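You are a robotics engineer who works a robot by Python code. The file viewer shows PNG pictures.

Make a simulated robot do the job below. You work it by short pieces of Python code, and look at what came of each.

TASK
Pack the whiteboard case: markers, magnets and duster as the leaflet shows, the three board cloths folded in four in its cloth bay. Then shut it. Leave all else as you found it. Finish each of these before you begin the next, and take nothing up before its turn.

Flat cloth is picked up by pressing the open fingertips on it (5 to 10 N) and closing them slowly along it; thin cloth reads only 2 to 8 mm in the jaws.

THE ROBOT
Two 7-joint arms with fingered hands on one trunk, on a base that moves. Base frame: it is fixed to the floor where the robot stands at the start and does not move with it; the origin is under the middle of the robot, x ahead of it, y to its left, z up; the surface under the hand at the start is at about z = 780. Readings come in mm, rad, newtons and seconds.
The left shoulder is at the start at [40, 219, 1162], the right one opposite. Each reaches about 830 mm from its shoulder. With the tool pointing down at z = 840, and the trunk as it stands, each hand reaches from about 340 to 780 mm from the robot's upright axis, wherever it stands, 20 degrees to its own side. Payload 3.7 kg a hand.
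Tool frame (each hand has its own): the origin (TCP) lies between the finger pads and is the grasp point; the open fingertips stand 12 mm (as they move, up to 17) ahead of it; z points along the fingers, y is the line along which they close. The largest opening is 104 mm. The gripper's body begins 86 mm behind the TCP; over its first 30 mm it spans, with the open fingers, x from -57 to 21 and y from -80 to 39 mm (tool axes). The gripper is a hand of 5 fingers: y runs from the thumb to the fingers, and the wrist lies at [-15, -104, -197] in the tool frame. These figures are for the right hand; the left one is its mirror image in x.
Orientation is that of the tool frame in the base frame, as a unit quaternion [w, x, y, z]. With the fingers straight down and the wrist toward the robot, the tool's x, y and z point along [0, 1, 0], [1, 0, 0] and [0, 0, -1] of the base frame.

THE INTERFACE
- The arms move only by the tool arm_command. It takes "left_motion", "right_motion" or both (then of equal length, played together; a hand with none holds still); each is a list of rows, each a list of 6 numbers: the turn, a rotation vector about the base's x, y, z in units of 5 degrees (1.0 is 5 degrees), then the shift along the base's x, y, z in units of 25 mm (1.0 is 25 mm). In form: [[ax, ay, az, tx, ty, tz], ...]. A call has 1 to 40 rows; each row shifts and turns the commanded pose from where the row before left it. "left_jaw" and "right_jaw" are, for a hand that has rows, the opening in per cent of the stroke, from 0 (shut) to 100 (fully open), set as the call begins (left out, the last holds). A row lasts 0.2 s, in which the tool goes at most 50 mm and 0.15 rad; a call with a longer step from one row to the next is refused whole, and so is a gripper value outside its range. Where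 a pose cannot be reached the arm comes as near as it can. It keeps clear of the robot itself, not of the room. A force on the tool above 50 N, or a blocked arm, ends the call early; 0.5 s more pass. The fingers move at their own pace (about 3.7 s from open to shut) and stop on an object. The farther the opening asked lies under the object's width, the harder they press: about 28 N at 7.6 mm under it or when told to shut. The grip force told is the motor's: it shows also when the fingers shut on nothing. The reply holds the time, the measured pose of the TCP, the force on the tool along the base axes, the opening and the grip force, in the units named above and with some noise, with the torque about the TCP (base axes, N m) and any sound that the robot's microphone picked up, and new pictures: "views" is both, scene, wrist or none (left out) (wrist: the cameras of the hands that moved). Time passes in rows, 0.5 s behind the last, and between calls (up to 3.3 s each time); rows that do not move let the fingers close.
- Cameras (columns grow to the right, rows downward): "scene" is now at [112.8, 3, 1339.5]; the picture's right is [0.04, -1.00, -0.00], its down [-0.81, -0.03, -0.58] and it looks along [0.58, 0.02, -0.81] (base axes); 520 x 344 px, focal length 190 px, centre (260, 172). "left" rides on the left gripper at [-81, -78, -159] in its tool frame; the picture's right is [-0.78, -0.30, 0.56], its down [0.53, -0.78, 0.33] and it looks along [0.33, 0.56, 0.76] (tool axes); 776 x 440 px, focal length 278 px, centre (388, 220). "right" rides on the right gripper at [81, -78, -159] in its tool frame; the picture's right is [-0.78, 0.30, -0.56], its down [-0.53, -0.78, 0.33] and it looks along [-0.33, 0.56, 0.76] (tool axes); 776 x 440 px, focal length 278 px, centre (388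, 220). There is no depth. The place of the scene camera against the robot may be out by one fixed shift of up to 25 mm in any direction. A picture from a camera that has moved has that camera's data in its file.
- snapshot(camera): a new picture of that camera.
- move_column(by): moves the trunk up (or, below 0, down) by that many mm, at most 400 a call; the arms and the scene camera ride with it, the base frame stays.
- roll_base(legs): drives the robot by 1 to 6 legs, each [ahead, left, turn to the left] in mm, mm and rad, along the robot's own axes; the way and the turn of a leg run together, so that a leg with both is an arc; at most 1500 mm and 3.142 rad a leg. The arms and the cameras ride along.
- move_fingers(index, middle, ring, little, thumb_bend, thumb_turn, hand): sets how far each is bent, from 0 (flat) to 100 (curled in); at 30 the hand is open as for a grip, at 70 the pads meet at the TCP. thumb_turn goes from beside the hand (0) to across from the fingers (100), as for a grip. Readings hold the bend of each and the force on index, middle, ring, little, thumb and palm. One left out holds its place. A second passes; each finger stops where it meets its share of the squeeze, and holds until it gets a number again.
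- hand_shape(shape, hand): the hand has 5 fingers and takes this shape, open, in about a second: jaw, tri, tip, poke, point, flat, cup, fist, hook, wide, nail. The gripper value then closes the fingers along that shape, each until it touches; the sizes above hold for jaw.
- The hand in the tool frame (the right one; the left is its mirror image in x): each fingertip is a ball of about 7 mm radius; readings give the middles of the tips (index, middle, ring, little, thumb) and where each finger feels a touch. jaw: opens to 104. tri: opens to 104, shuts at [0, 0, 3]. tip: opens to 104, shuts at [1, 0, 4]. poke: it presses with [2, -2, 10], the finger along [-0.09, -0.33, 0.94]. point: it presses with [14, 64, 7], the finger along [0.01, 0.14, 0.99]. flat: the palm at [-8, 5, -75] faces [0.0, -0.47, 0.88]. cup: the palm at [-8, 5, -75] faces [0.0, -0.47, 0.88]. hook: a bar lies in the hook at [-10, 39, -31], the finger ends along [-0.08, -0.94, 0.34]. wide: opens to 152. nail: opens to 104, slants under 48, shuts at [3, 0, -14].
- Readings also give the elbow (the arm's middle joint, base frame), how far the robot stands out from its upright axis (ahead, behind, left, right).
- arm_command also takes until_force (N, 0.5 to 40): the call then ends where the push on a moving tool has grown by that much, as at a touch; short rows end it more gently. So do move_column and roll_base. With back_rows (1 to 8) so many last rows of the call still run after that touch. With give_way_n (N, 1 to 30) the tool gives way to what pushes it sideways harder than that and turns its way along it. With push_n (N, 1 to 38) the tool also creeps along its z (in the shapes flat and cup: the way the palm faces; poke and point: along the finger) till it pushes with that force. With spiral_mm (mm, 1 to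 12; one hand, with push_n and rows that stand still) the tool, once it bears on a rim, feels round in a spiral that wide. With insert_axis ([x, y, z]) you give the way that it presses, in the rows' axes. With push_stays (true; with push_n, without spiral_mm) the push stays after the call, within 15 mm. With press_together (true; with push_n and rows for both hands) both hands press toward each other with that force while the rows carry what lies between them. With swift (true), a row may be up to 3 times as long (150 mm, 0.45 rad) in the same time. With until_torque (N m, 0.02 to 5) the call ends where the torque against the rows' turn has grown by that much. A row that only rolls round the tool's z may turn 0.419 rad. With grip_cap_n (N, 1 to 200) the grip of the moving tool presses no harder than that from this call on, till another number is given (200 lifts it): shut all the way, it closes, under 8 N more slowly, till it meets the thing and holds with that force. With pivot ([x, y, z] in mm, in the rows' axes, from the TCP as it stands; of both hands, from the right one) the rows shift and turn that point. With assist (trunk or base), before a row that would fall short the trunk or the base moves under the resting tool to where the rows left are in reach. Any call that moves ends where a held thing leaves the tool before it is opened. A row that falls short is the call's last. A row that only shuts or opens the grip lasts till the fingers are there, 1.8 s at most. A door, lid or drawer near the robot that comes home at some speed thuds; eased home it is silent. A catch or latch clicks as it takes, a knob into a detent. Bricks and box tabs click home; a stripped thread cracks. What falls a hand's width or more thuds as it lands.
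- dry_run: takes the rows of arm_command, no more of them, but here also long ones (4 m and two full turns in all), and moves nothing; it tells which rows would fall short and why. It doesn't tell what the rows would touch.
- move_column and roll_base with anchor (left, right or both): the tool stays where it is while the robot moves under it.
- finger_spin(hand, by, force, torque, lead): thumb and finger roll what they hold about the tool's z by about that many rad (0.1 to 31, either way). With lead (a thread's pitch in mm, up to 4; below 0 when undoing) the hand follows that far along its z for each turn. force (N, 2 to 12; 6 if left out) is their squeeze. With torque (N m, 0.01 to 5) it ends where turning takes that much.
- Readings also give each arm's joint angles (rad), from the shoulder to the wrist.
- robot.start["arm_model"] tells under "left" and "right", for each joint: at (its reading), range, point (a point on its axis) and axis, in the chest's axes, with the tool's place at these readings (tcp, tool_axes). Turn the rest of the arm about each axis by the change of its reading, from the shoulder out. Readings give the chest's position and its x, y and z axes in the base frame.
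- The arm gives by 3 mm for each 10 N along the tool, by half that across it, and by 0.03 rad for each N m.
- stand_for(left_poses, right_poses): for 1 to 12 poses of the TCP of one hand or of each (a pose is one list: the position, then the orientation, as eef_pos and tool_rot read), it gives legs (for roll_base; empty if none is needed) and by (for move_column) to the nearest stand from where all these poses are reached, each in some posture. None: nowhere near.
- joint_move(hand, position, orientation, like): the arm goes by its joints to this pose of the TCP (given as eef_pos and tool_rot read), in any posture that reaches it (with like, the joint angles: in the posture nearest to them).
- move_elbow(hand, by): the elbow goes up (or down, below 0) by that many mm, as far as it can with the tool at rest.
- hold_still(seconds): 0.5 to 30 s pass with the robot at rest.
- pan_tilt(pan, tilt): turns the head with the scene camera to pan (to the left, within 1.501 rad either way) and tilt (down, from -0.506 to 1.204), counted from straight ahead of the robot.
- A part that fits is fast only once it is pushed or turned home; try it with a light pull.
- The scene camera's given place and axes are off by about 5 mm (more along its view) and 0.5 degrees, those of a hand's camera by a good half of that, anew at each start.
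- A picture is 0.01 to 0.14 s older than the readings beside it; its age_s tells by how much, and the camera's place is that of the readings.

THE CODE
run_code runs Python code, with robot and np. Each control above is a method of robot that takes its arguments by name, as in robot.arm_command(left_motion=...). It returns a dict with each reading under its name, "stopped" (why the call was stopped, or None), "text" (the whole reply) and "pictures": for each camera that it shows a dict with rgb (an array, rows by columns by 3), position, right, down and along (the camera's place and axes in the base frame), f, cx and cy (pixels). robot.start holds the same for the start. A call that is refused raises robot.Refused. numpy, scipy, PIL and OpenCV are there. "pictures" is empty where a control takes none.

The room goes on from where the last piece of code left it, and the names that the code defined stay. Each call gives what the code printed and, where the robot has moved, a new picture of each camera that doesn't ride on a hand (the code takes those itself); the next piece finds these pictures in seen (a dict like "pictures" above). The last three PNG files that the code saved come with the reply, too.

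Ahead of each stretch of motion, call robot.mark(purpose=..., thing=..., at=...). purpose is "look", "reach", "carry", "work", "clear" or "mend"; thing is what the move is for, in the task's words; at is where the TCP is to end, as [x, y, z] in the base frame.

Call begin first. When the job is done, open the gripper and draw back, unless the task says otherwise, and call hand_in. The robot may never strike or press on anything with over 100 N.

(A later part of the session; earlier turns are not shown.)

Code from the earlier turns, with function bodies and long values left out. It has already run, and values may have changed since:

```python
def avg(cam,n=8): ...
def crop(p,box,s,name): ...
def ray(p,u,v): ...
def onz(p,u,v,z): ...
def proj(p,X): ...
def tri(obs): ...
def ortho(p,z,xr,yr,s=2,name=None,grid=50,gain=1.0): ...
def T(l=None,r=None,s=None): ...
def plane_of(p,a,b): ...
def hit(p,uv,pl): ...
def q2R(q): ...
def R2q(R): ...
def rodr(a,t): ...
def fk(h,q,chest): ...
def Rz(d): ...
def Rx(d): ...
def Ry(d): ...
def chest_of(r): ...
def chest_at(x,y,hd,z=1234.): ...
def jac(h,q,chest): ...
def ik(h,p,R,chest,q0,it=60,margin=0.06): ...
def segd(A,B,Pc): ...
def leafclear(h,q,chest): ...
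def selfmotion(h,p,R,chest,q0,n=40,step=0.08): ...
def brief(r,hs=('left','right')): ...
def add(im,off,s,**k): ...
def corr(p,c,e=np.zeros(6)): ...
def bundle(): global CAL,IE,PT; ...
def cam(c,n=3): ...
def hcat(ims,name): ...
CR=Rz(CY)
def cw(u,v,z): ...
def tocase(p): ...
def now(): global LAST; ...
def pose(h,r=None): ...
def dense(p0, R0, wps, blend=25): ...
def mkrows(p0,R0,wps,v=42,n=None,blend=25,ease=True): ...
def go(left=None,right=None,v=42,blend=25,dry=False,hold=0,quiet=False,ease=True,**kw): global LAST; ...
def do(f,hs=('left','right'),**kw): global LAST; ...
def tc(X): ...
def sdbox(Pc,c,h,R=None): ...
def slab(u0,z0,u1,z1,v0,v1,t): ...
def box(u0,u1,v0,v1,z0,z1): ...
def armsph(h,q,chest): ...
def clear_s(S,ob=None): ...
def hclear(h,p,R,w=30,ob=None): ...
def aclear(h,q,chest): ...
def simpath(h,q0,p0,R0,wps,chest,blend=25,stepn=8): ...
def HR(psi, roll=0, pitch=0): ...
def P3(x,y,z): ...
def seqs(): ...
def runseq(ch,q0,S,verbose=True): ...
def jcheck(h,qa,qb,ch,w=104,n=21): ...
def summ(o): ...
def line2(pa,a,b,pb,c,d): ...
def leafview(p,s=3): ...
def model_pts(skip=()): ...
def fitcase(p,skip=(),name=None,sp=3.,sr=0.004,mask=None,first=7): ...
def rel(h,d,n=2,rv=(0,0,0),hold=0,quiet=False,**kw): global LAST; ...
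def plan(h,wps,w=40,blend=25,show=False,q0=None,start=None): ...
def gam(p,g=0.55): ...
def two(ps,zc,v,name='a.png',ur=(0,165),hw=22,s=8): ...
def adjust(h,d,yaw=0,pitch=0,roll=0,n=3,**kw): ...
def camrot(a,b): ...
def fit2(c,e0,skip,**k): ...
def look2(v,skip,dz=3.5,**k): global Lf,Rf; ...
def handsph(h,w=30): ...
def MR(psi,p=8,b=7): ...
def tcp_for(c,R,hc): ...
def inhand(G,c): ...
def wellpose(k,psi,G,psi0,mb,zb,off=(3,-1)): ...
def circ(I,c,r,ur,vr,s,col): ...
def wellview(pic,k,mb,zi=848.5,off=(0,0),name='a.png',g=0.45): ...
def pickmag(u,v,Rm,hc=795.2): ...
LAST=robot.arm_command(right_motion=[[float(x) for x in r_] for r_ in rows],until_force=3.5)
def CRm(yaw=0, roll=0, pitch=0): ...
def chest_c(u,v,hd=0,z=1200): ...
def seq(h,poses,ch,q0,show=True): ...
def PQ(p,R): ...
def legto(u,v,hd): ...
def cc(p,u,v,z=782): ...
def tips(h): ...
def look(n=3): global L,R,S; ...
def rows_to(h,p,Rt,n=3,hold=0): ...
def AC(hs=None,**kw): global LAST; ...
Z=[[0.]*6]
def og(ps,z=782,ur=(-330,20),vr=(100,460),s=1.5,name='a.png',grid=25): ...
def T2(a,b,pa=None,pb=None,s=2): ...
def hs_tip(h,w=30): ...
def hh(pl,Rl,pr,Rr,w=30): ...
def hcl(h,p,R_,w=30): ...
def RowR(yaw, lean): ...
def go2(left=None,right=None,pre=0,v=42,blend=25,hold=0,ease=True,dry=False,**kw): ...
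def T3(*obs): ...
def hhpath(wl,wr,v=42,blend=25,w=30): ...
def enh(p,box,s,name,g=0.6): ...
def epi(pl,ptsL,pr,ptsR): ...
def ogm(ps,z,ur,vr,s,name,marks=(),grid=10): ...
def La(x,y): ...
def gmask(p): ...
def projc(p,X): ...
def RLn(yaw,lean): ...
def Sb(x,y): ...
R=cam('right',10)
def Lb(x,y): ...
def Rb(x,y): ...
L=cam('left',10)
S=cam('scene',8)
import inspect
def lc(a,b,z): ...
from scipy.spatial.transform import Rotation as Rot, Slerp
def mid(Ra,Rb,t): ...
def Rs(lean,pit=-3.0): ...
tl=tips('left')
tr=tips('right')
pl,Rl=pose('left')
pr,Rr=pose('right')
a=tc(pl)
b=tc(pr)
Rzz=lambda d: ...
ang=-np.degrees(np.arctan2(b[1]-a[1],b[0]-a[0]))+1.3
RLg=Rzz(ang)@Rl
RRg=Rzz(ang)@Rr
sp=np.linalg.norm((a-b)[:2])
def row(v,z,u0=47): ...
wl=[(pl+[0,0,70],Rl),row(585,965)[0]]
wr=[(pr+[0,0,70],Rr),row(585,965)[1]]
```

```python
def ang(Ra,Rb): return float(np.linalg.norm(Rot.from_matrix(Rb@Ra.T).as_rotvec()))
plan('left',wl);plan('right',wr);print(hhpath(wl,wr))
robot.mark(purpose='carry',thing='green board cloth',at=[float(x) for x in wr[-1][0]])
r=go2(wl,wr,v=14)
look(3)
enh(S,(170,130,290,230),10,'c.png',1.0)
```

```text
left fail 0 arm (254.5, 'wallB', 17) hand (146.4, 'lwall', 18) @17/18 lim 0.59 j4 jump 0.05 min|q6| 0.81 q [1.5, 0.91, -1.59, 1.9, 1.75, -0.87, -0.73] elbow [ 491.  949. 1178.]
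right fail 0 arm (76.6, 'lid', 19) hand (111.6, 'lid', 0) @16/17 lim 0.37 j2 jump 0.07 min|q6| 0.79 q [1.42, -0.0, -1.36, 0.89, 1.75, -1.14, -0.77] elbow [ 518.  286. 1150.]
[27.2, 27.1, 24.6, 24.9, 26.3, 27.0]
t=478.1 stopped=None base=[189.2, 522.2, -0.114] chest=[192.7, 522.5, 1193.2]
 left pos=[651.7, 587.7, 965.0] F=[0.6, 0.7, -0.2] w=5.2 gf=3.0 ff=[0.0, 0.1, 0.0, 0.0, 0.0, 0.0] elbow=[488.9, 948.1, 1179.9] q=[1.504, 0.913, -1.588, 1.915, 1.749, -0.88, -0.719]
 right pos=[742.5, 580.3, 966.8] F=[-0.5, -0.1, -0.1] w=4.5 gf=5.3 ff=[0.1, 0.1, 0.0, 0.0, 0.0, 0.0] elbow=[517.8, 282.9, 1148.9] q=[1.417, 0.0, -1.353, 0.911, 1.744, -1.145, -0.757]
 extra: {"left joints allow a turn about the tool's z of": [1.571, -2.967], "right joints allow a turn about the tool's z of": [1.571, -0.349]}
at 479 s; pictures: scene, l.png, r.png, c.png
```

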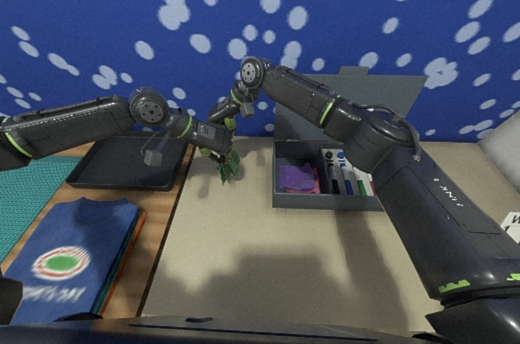

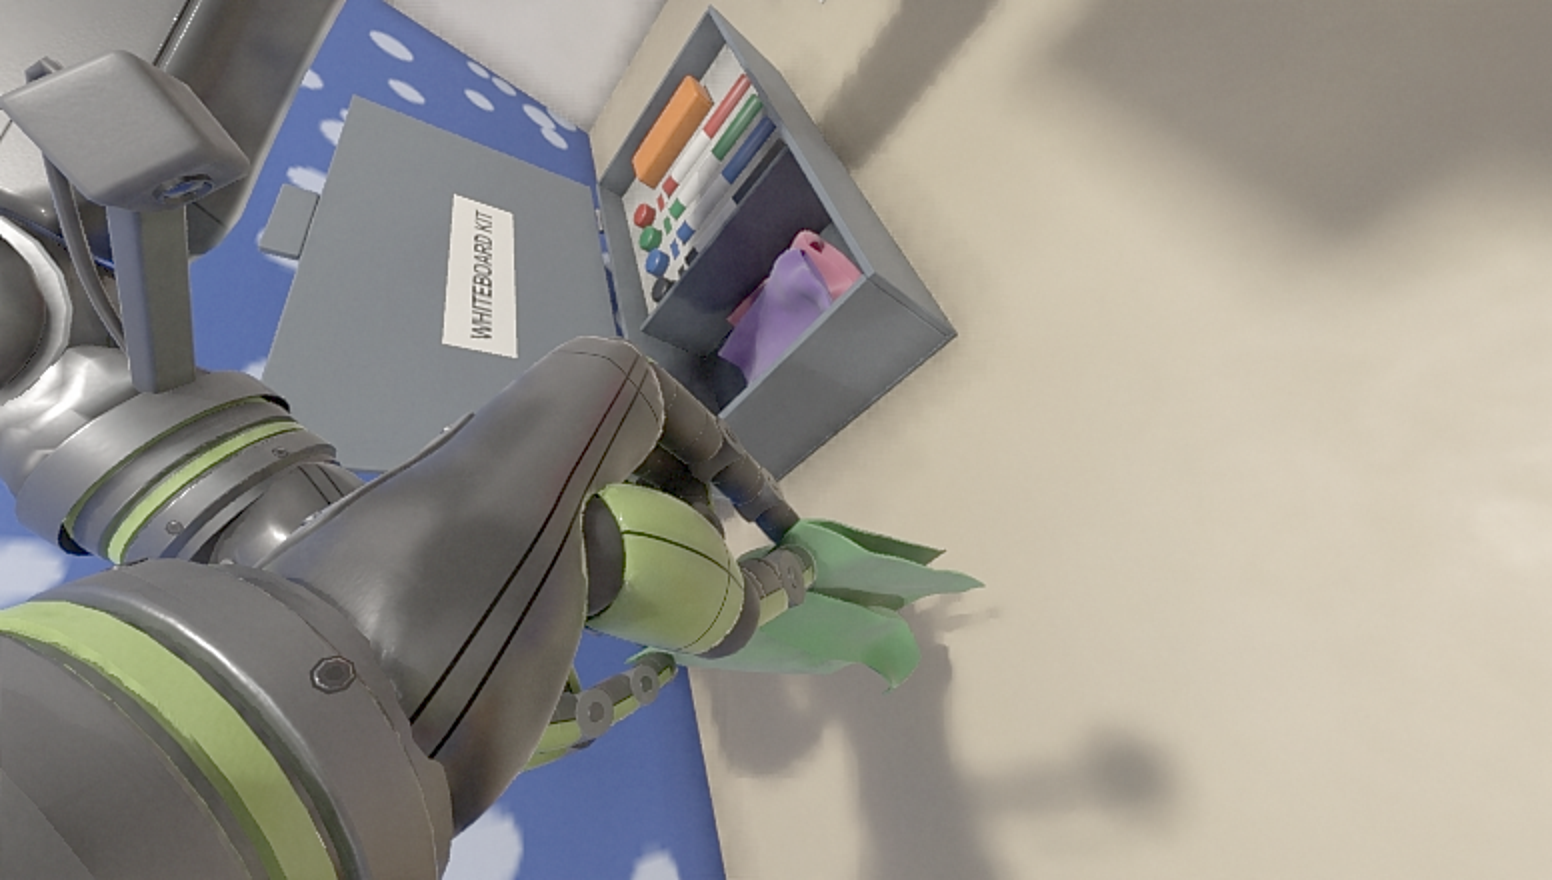

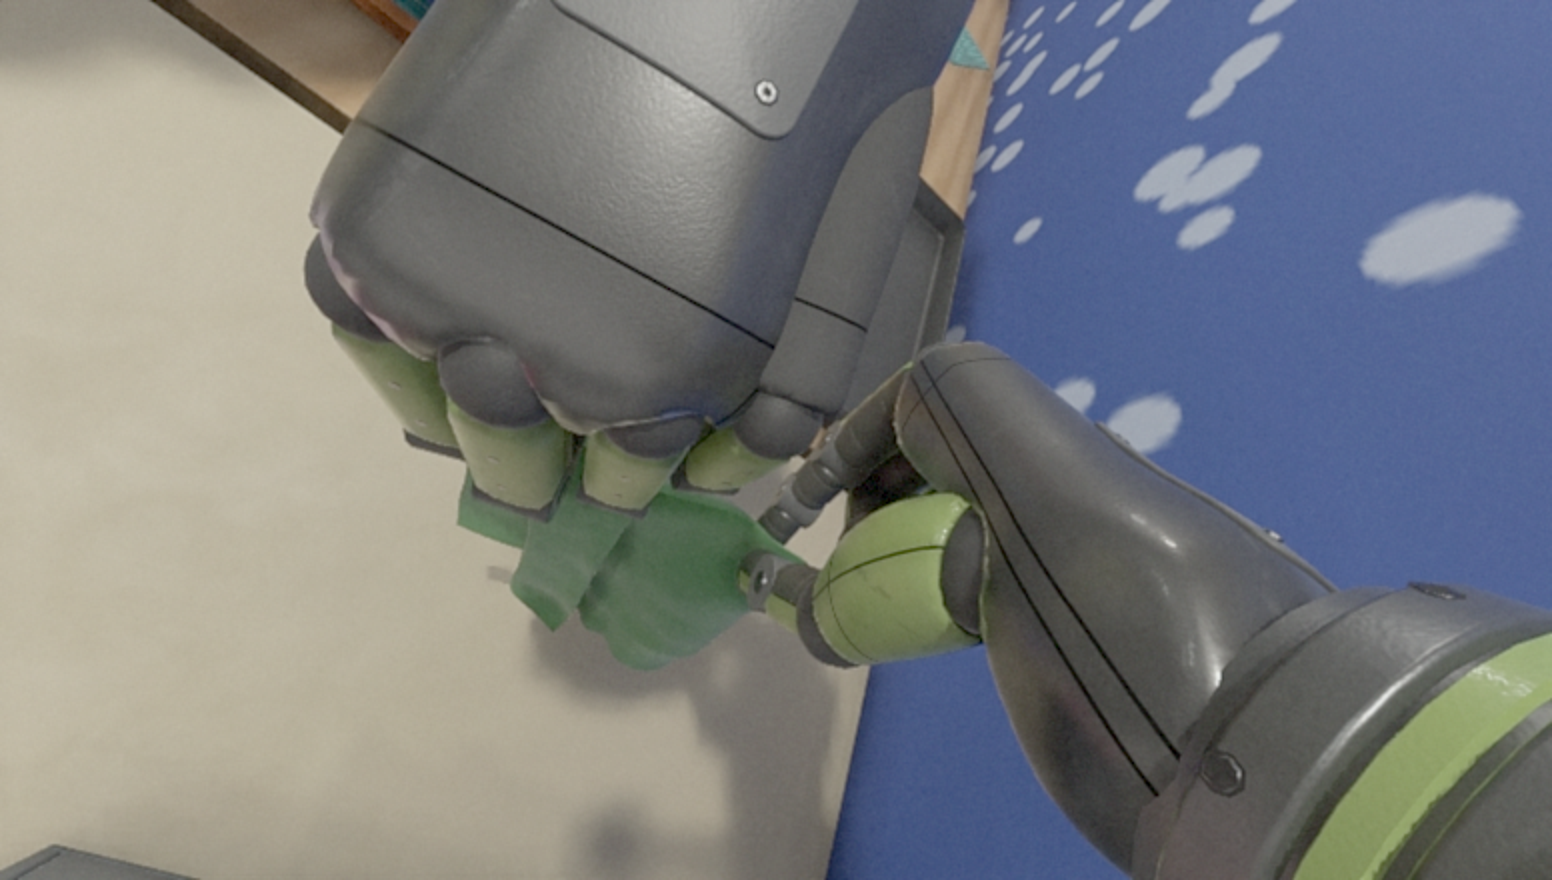

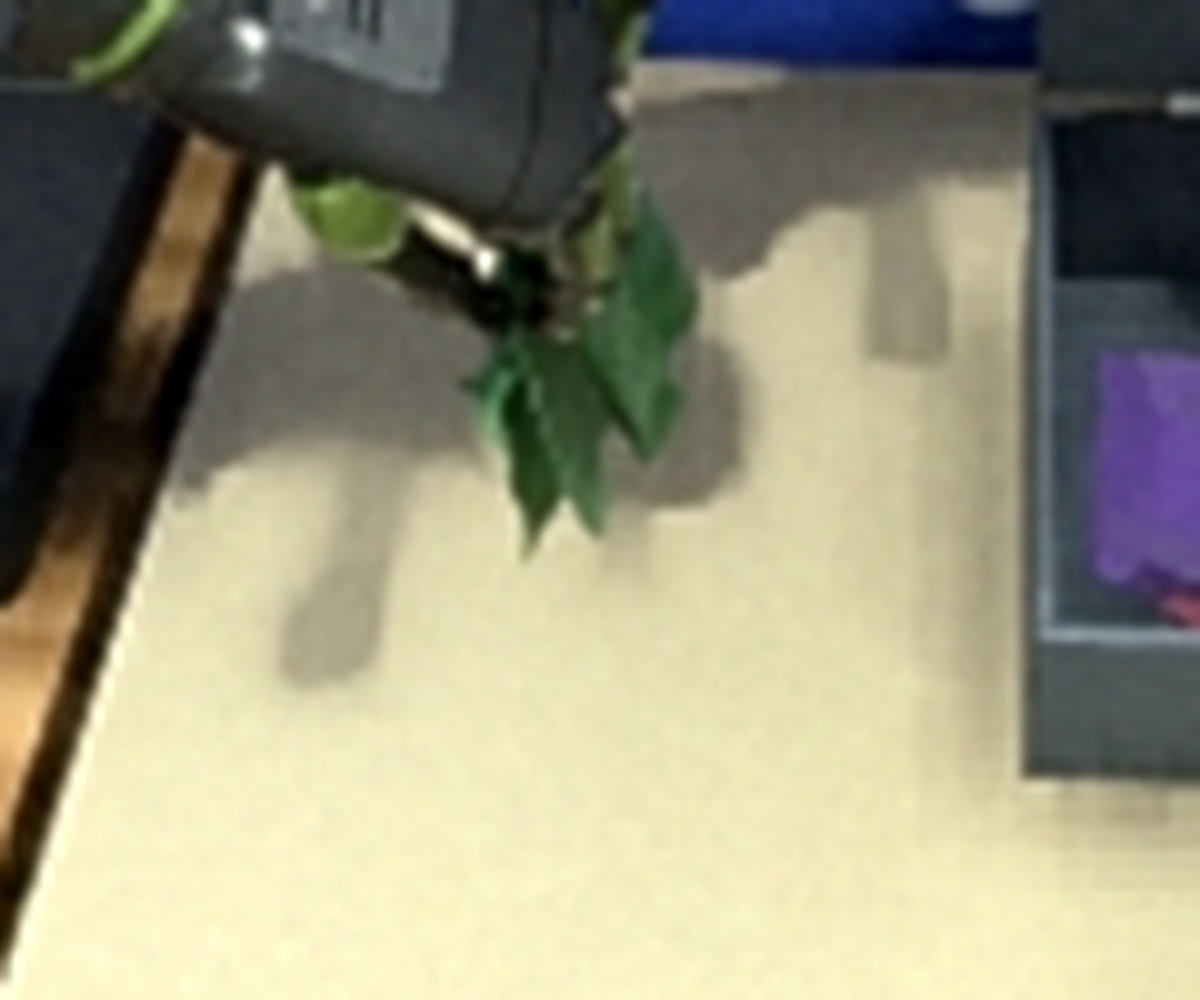

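```python
ch=chest_of(LAST)
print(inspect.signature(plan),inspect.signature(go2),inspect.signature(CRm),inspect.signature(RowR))
pl,Rl=pose('left');pr,Rr=pose('right')
for yw in (-45,-60,-75,-88):
    RLq=Rzz(yw)@RLg
    print('turn',yw)
    plan('left',[(cw(-30,560,1050),RLg),(cw(-40,505,1050),RLq),(cw(-40,560,985),RLq),(cw(-40,735,808),RLq)])
```

```text
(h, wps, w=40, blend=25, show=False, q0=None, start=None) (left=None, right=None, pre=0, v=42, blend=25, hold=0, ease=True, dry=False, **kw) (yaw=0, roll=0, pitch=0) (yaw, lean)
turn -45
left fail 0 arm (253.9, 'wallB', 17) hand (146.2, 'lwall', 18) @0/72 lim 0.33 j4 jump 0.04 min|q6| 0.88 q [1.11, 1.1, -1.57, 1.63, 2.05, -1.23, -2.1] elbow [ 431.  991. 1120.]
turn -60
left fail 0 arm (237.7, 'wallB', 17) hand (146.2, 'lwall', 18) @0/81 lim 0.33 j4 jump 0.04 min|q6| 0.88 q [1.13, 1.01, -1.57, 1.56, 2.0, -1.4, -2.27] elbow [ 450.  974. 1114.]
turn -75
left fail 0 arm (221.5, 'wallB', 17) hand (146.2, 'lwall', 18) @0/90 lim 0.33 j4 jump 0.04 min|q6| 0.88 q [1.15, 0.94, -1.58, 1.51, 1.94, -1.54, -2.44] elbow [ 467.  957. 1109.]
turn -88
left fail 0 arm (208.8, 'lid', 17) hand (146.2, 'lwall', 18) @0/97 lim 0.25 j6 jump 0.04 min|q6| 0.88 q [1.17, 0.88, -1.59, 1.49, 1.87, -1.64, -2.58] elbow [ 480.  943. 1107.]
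at 479 s; pictures: none, as the robot has not moved
```

```python
RLq=Rzz(-78)@RLg
R0r=CRm(0)
w1l=[(cw(-35,570,1050),RLg)];w1r=[(cw(-35+sp-4,572,1035),RRg)]
plan('left',w1l);plan('right',w1r);print(hhpath(w1l,w1r))
w2l=[(cw(-45,575,1055),RLg),(cw(-45,560,1055),Rzz(-30)@RLg),(cw(-40,515,1055),RLq)]
w2r=[(cw(60,500,1035),Rzz(-10)@RRg),(cw(20,390,1010),Rzz(-50)@RRg),(cw(-40,315,970),R0r)]
plan('left',w1l+w2l);plan('right',w1r+w2r)
print(hhpath(w1l+w2l,w1r+w2r))
```

```text
left fail 0 arm (253.9, 'wallB', 17) hand (146.2, 'lwall', 18) @0/13 lim 0.29 j4 jump 0.03 min|q6| 0.88 q [1.69, 1.0, -1.51, 2.22, 1.77, -0.98, -0.42] elbow [ 470.  969. 1217.]
right fail 0 arm (76.0, 'lid', 19) hand (111.3, 'lid', 0) @0/13 lim 0.39 j2 jump 0.07 min|q6| 1.14 q [1.51, 0.21, -1.36, 1.45, 1.7, -1.15, -0.36] elbow [ 512.  219. 1179.]
[27.0, 26.9, 25.8, 23.8, 23.0]
left fail 0 arm (219.1, 'wallB', 17) hand (146.2, 'lwall', 18) @0/59 lim 0.28 j4 jump 0.04 min|q6| 0.88 q [1.58, 0.49, -1.4, 1.65, 2.27, -1.66, -1.74] elbow [ 557.  834. 1199.]
right fail 1 arm (48.1, 'leaf', 7) hand (81.6, 'front', 18) @64/65 lim 0.01 j4 jump 0.07 min|q6| 1.07 q [1.39, 0.92, -1.5, 2.5, 0.8, -1.61, 1.55] elbow [ 380.   38. 1158.]
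[24.2, 18.9, 16.6, 30.8, 48.4, 54.5, 61.0, 70.0, 80.1, 90.4, 86.6, 80.9, 75.5, 70.5, 66.2, 63.3, 62.2]
at 479 s; pictures: none, as the robot has not moved
```

```python
w2r=[(cw(70,500,1030),Rzz(-10)@RRg),(cw(55,410,1000),Rzz(-45)@RRg),(cw(30,345,965),CRm(15))]
plan('right',w1r+w2r)
robot.mark(purpose='mend',thing='green board cloth',at=[float(x) for x in w2l[-1][0]])
r=go2(w1l,w1r,v=22)
print(hhpath(w2l,w2r))
hp=hhpath(w2l,w2r)
if min(hp)>15:
    r=go2(w2l,w2r,v=24,pre=3,right_jaw=34)
look(3)
enh(S,(190,110,310,230),8,'c.png',1.0)
```

```text
right fail 0 arm (44.9, 'leaf', 7) hand (76.7, 'front', 13) @56/57 lim 0.28 j4 jump 0.07 min|q6| 1.05 q [1.39, 0.86, -1.49, 2.23, 0.86, -1.32, 1.17] elbow [ 396.   50. 1157.]
t=480.9 stopped=None base=[189.2, 522.2, -0.114] chest=[192.0, 522.4, 1193.1]
 left pos=[568.1, 583.4, 1050.1] F=[0.5, 0.6, -0.5] w=5.2 gf=3.0 ff=[0.1, 0.0, 0.1, 0.0, 0.0, 0.0] elbow=[467.1, 969.2, 1219.0] q=[1.698, 1.005, -1.511, 2.229, 1.777, -0.988, -0.412]
 right pos=[654.4, 573.7, 1034.9] F=[-0.2, -0.5, 0.3] w=4.5 gf=4.8 ff=[0.0, 0.1, 0.0, 0.1, 0.0, 0.0] elbow=[509.9, 214.7, 1181.0] q=[1.518, 0.215, -1.368, 1.464, 1.705, -1.138, -0.344]
 extra: {"left joints allow a turn about the tool's z of": [1.745, -0.698], "right joints allow a turn about the tool's z of": [1.571, -1.222]}
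[36.1, 53.2, 64.4, 71.6, 74.3, 69.1, 63.5, 57.2, 50.2, 43.9, 38.6, 35.6, 34.6]
t=488.1 stopped=None base=[189.2, 522.2, -0.114] chest=[191.9, 520.4, 1194.2]
 left pos=[558.6, 527.6, 1055.3] F=[0.3, 0.4, -0.4] w=5.6 gf=2.8 ff=[0.0, 0.0, 0.0, 0.1, 0.0, 0.1] elbow=[555.0, 835.0, 1200.9] q=[1.581, 0.499, -1.401, 1.656, 2.276, -1.658, -1.738]
 right pos=[608.1, 350.3, 965.3] F=[-0.1, 0.0, 0.2] w=35.3 gf=0.1 ff=[0.0, 0.1, 0.1, 0.1, 0.0, 0.0] elbow=[397.0, 48.9, 1161.9] q=[1.421, 0.857, -1.517, 2.238, 0.862, -1.319, 1.194]
 extra: {"left joints allow a turn about the tool's z of": [1.571, -4.189], "right joints allow a turn about the tool's z of": [1.92, -3.84]}
at 489 s; pictures: scene, l.png, r.png, c.png
```

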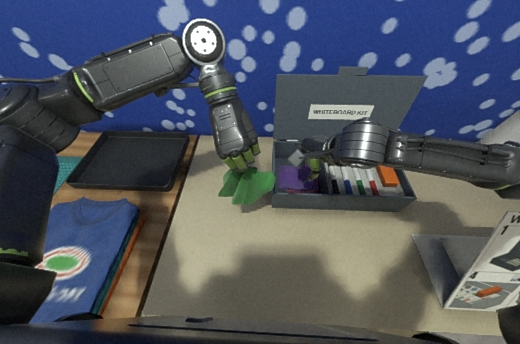

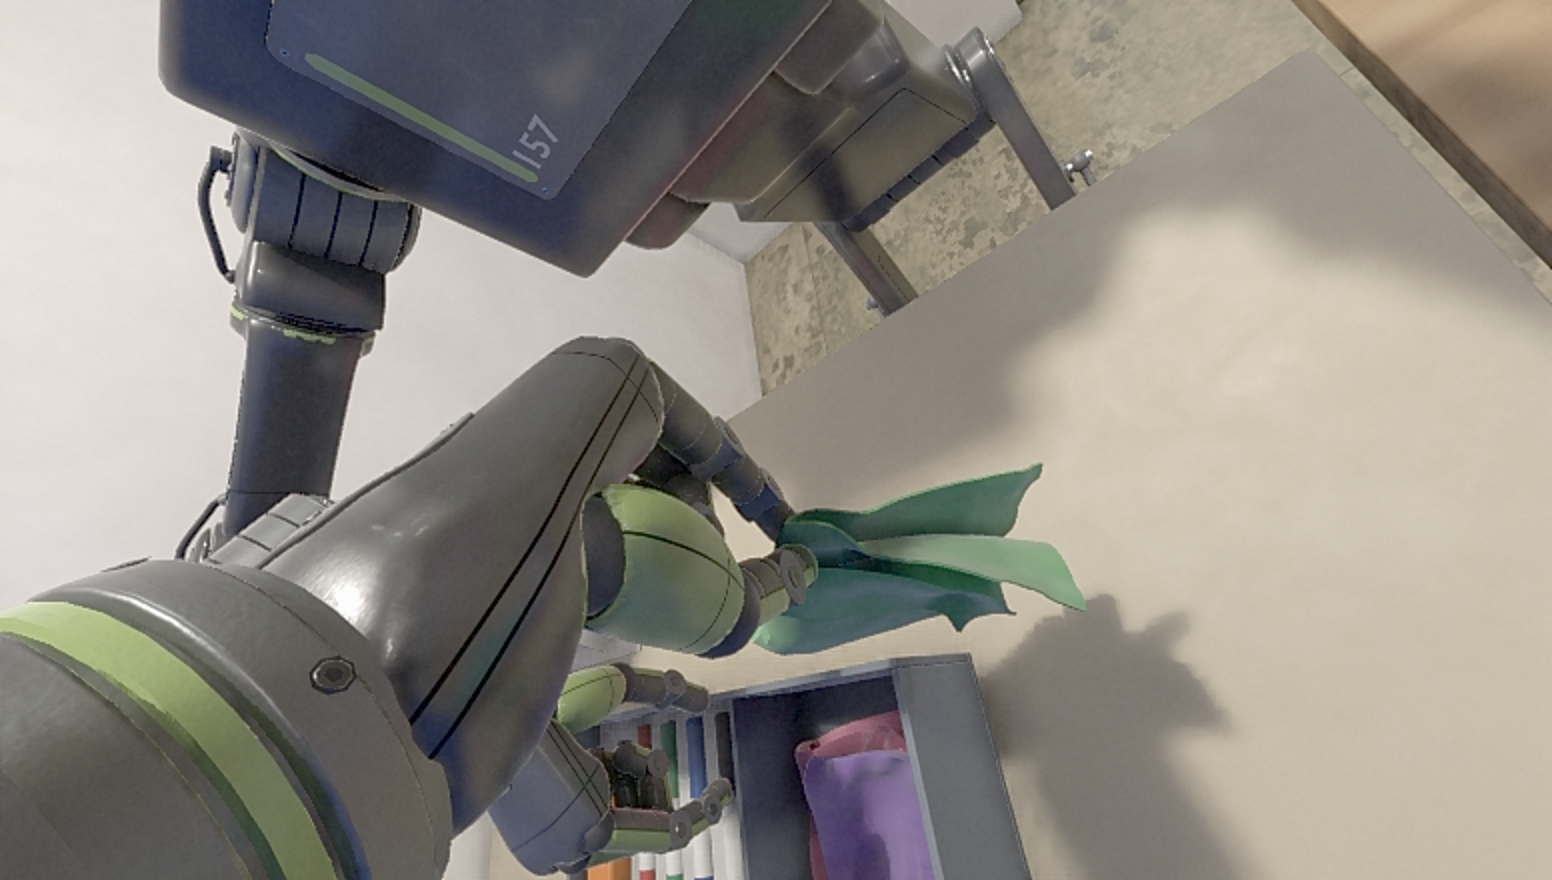

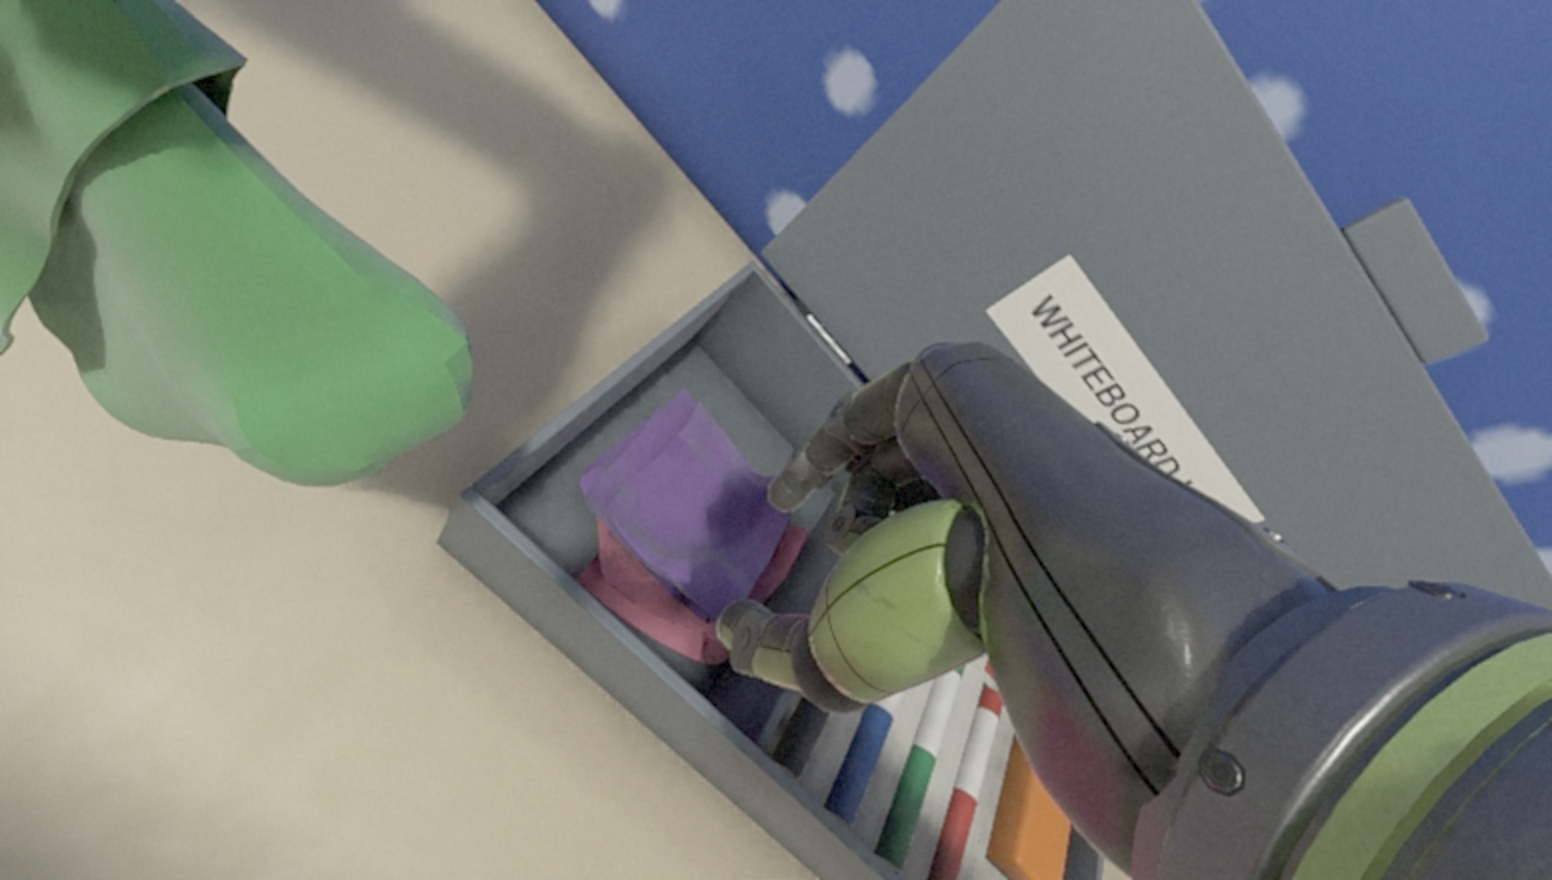

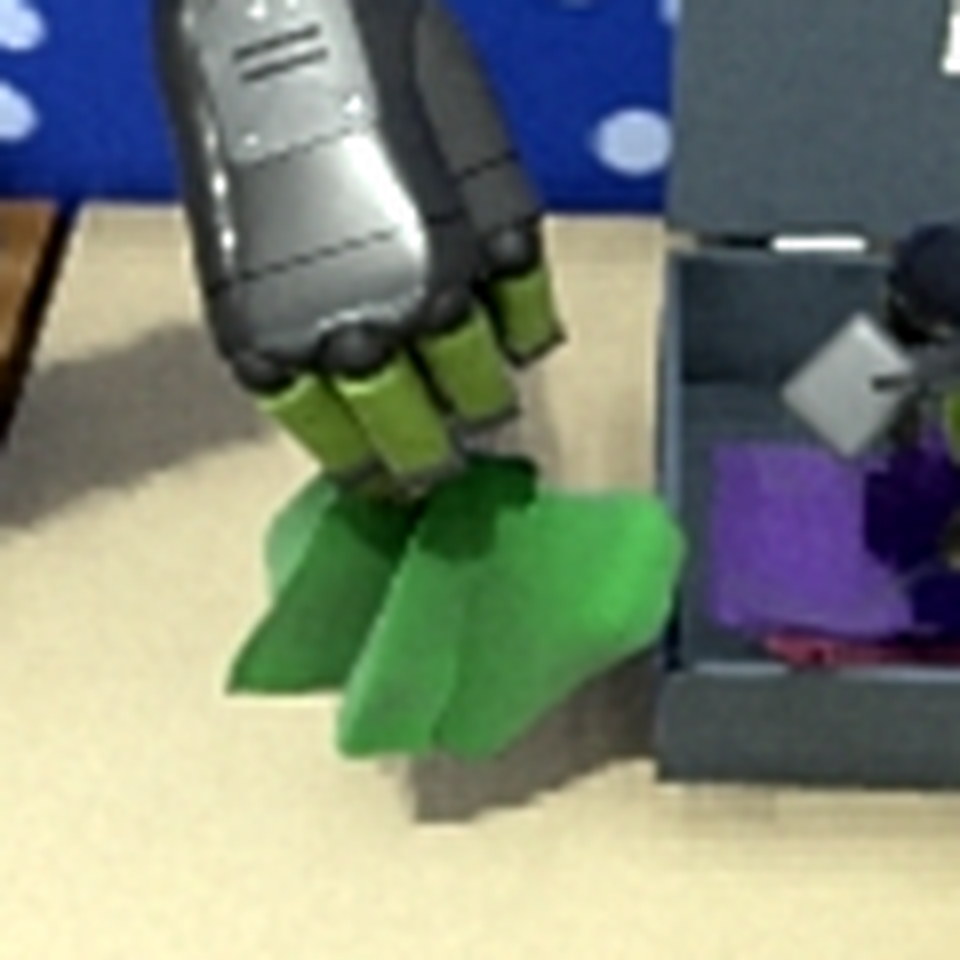

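```python
look(5)
print(tc(L['position']),tc(R['position']),tc(S['position']))
print(tips('left')[[0,4]])
print(T3((R,122.5,31),(S,256.9,168.7)))
print('lobe',T3((R,233,175),(S,274,175)))
enh(R,(0,0,260,260),4.5,'a.png',1.0)
enh(L,(350,210,560,350),7,'b.png',1.0)
for t in tips('left')[[0,4]]: print(projc(R,cw(*t)),projc(S,cw(*t)))
```

```text
[  14.4  642.9 1193.6] [ -67.1  405.6 1122.7] [-292.2  458.1 1384.6]
[[ -46.5  513.1 1051.6]
 [ -30.1  516.7 1052.7]]
(array([ -25.2,  479.4, 1035.4]), [5.0, 5.0])
lobe (array([-16.9, 439.6, 999.1]), [5.1, 5.1])
(np.float64(-216.02671034356024), np.float64(-169.94820103032185)) (np.float64(240.43786031185937), np.float64(169.36938932384902))
(np.float64(-90.4182155563953), np.float64(-173.38799578180908)) (np.float64(239.56064922463042), np.float64(163.12070945261925))
at 489 s; pictures: r.png, a.png, b.png
```

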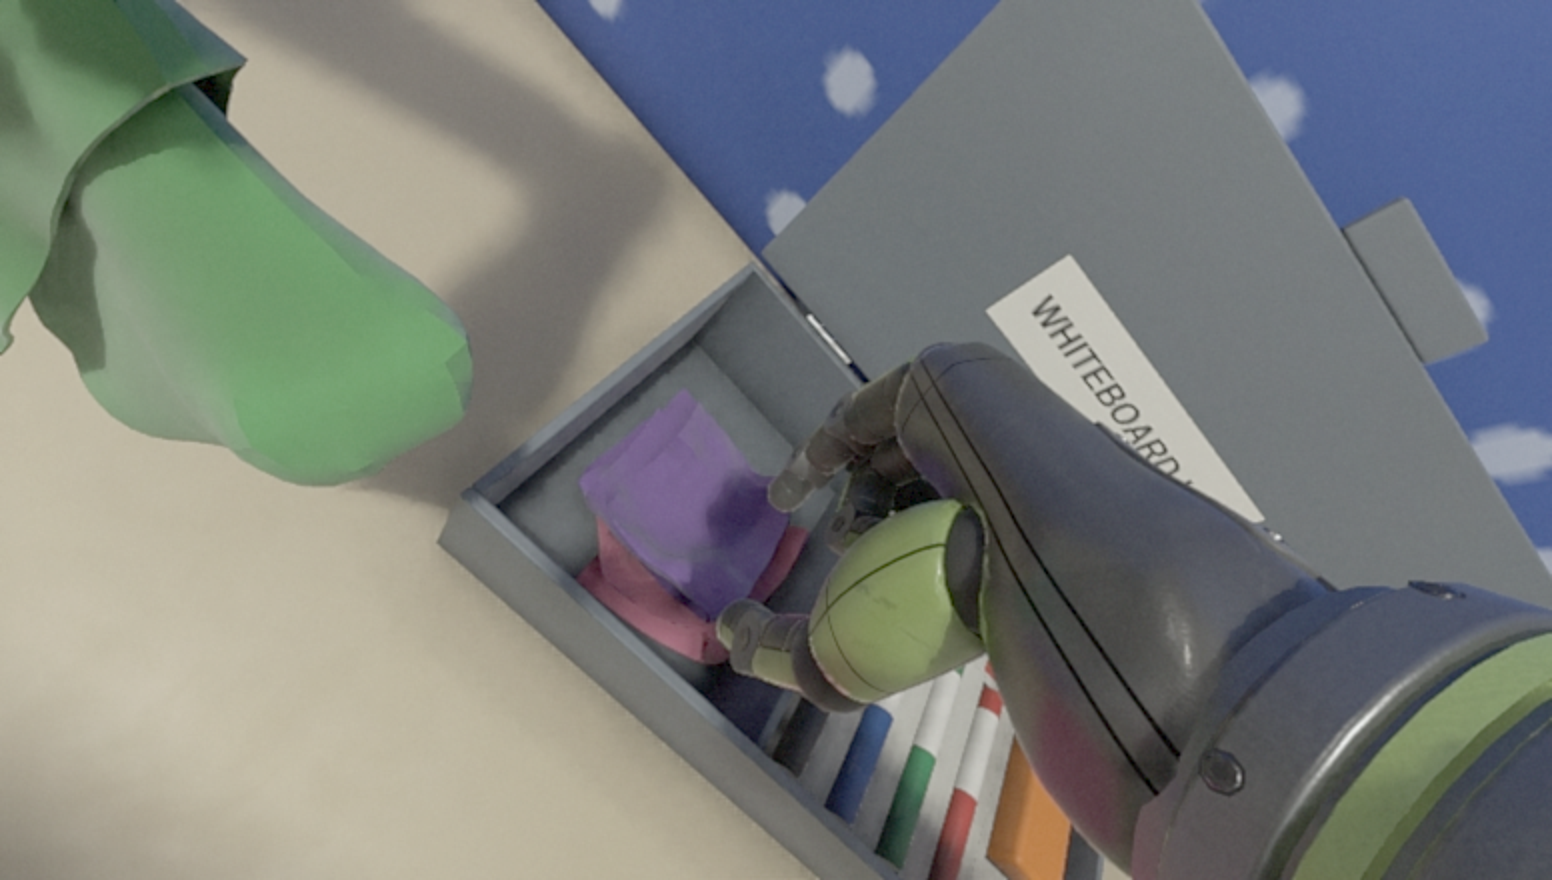

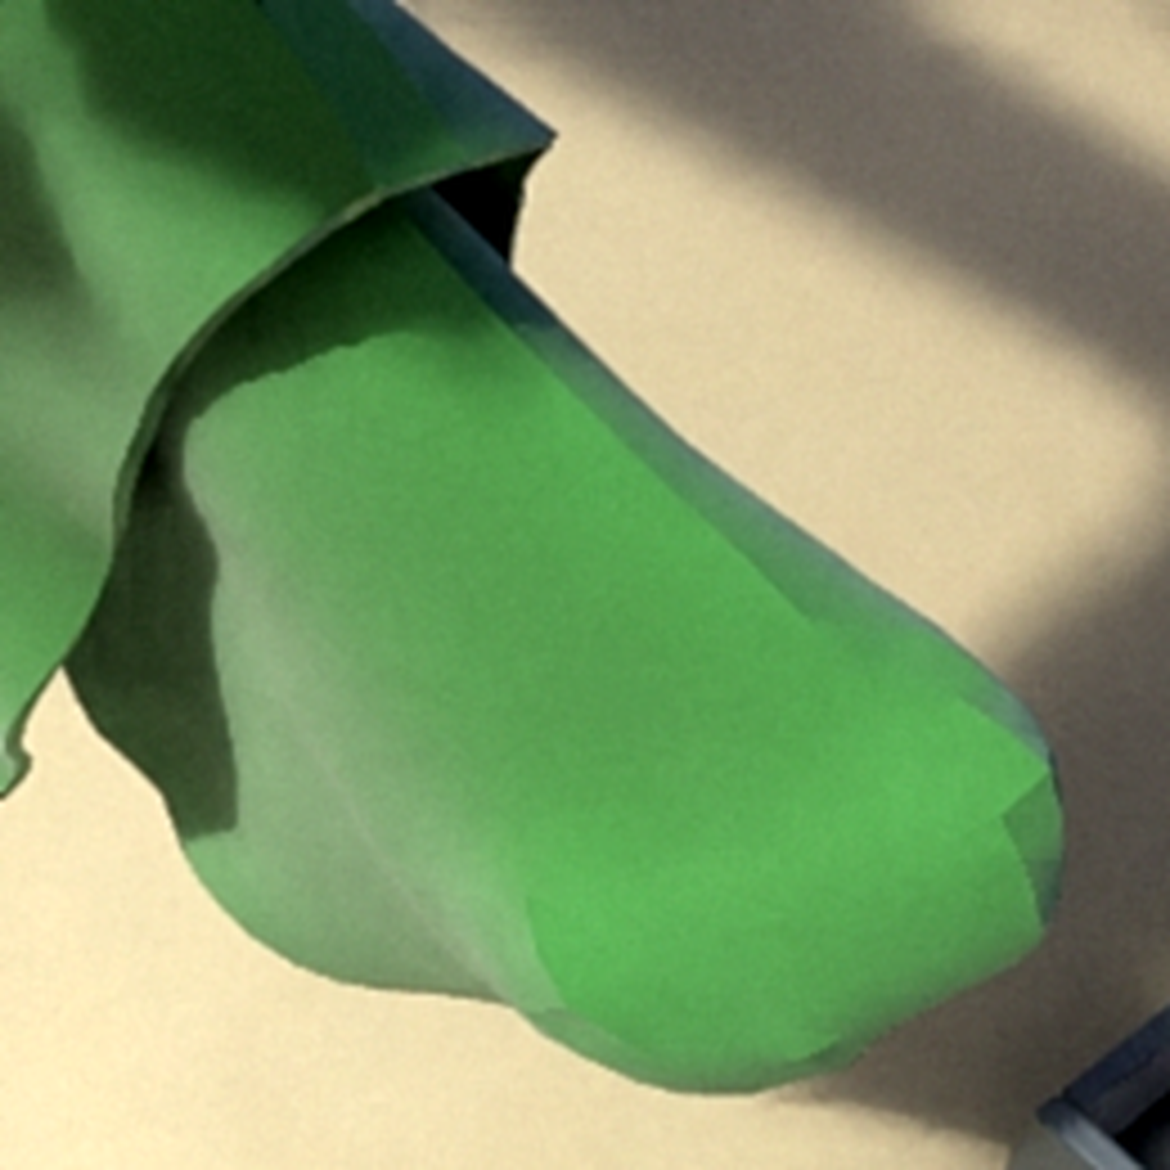

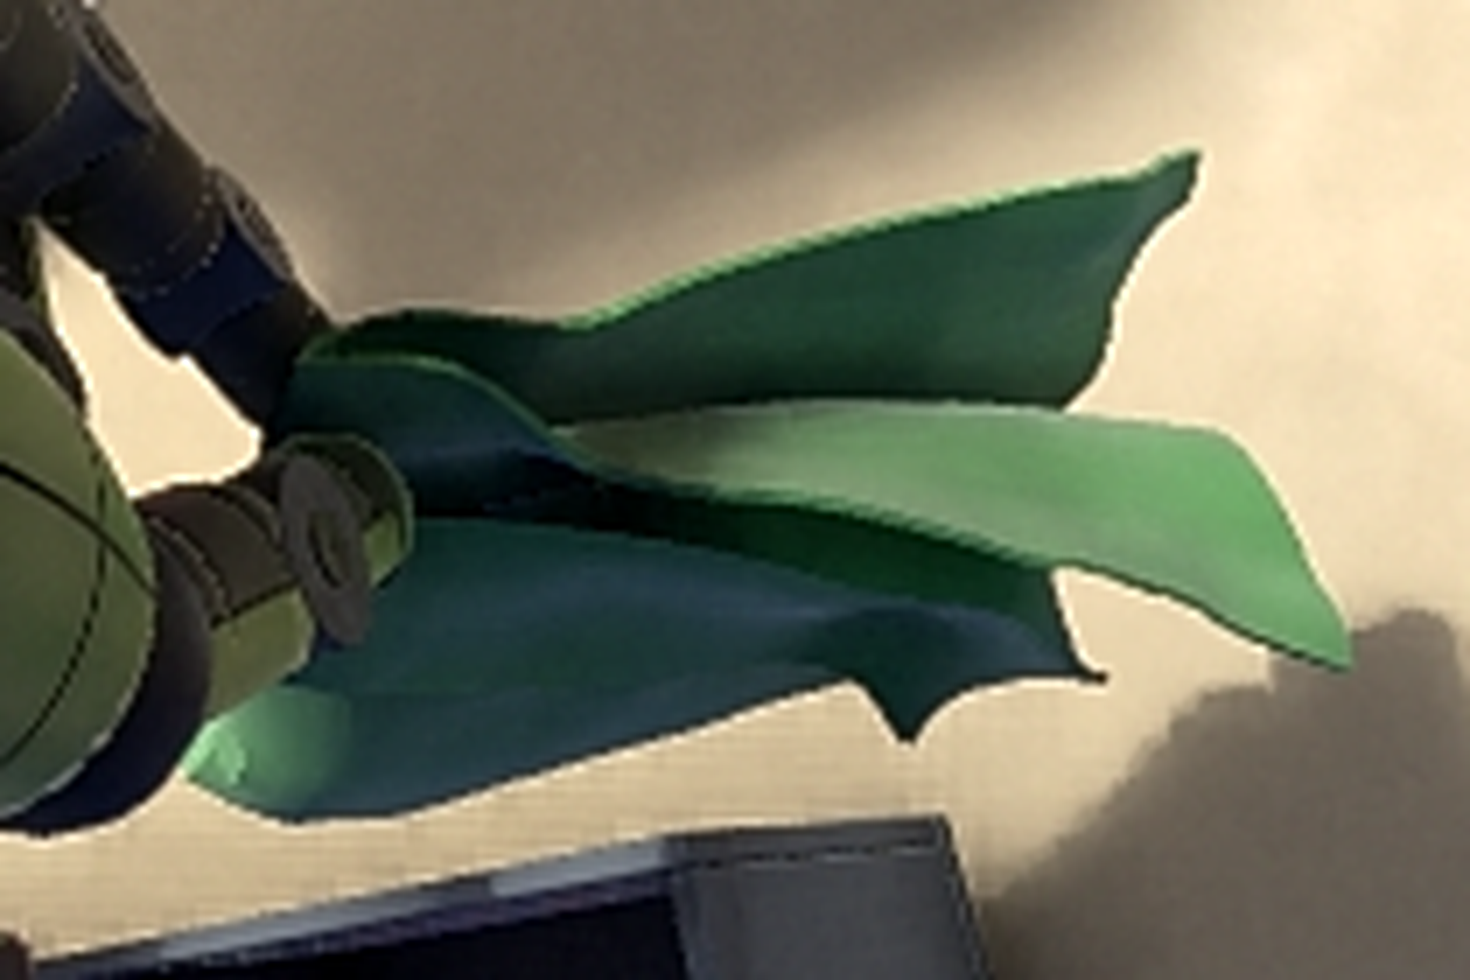

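```python
pk=cw(-27,479,1035)
pl,Rl=pose('left')
for yw,ro,pi in ((13,65,0),(13,55,0),(13,65,-15),(25,60,0),(13,45,0),(13,55,-15)):
    Rq=CRm(yw,ro,pi)
    w=[(cw(15,380,1020),CRm(15,ro*0.6,pi*0.6)),(pk-45*Rq[:,2],Rq),(pk,Rq)]
    print(yw,ro,pi,hh(pl,Rl,pk,Rq,w=30),(CR.T@Rq[:,2]).round(2) if CR.shape==(3,3) else '')
    plan('right',w)
```

```text
13 65 0 (17.6, 13, 16) [-0.2  0.9 -0.4]
right fail 0 arm (25.4, 'leaf', 7) hand (77.1, 'front', 13) @0/43 lim 0.24 j4 jump 0.07 min|q6| 0.38 q [0.95, 0.93, -1.21, 2.27, 0.88, -0.47, 1.63] elbow [ 345.   38. 1081.]
13 55 0 (17.3, 13, 16) [-0.2  0.8 -0.6]
right fail 0 arm (17.6, 'leaf', 7) hand (77.1, 'front', 13) @0/38 lim 0.20 j4 jump 0.05 min|q6| 0.61 q [1.1, 0.9, -1.27, 2.31, 0.87, -0.67, 1.65] elbow [ 367.   42. 1103.]
13 65 -15 (13.9, 13, 16) [-0.5  0.8 -0.4]
right fail 0 arm (17.3, 'leaf', 7) hand (77.1, 'front', 13) @0/44 lim 0.29 j4 jump 0.05 min|q6| 0.50 q [1.12, 0.89, -1.32, 2.07, 1.76, -0.5, 0.88] elbow [ 371.   43. 1107.]
25 60 0 (13.2, 13, 16) [-0.4  0.8 -0.5]
right fail 0 arm (21.9, 'leaf', 7) hand (77.1, 'front', 13) @0/42 lim 0.29 j4 jump 0.07 min|q6| 0.46 q [1.16, 0.91, -1.36, 2.14, 1.5, -0.46, 1.02] elbow [ 369.   39. 1115.]
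13 45 0 (17.2, 13, 16) [-0.2  0.7 -0.7]
right fail 0 arm (19.6, 'leaf', 7) hand (77.1, 'front', 13) @0/32 lim 0.18 j4 jump 0.05 min|q6| 0.83 q [1.22, 0.84, -1.31, 2.33, 0.9, -0.87, 1.64] elbow [ 392.   53. 1122.]
13 55 -15 (14.6, 13, 16) [-0.4  0.7 -0.6]
right fail 0 arm (20.8, 'leaf', 7) hand (77.1, 'front', 13) @0/38 lim 0.29 j4 jump 0.05 min|q6| 0.67 q [1.22, 0.86, -1.33, 2.11, 1.54, -0.67, 1.1] elbow [ 387.   49. 1124.]
at 489 s; pictures: none, as the robot has not moved
```

```python
sh=cw(20,100,-20)-cw(0,0,0)
plan('left',[(pl+sh,Rl),(cw(-20,725,1030),Rl)])
for yw,ro,pi in ((13,65,0),(13,55,0),(10,72,0)):
    Rq=CRm(yw,ro,pi)
    w=[(cw(20,440,1000),CRm(15,ro*0.5,pi*0.6)),(pk+sh-45*Rq[:,2],Rq),(pk+sh,Rq),(cw(-5,510,1020),CRm(5,35))]
    print(yw,ro,pi,hh(pl+sh,Rl,pk+sh,Rq,w=30))
    plan('right',w)
```

```text
left fail 0 arm (201.0, 'wallB', 17) hand (189.9, 'lwall', 13) @0/23 lim 0.06 j6 jump 0.02 min|q6| 1.66 q [1.52, 0.95, -1.4, 1.61, 2.21, -1.95, -2.17] elbow [ 480.  957. 1188.]
13 65 0 (17.6, 13, 16)
right fail 0 arm (11.7, 'leaf', 7) hand (77.1, 'front', 13) @0/61 lim 0.25 j4 jump 0.04 min|q6| 0.58 q [1.2, 0.57, -1.27, 2.26, 0.73, -1.27, 1.75] elbow [ 445.  115. 1099.]
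13 55 0 (17.3, 13, 16)
right fail 0 arm (24.7, 'leaf', 7) hand (77.1, 'front', 13) @0/50 lim 0.25 j4 jump 0.04 min|q6| 0.78 q [1.24, 0.58, -1.31, 2.26, 0.73, -1.25, 1.78] elbow [ 447.  113. 1109.]
10 72 0 (17.4, 17, 13)
right fail 0 arm (10.1, 'leaf', 7) hand (77.1, 'front', 13) @0/69 lim 0.25 j4 jump 0.04 min|q6| 0.50 q [1.16, 0.56, -1.23, 2.26, 0.72, -1.3, 1.72] elbow [ 444.  118. 1090.]
at 489 s; pictures: none, as the robot has not moved
```

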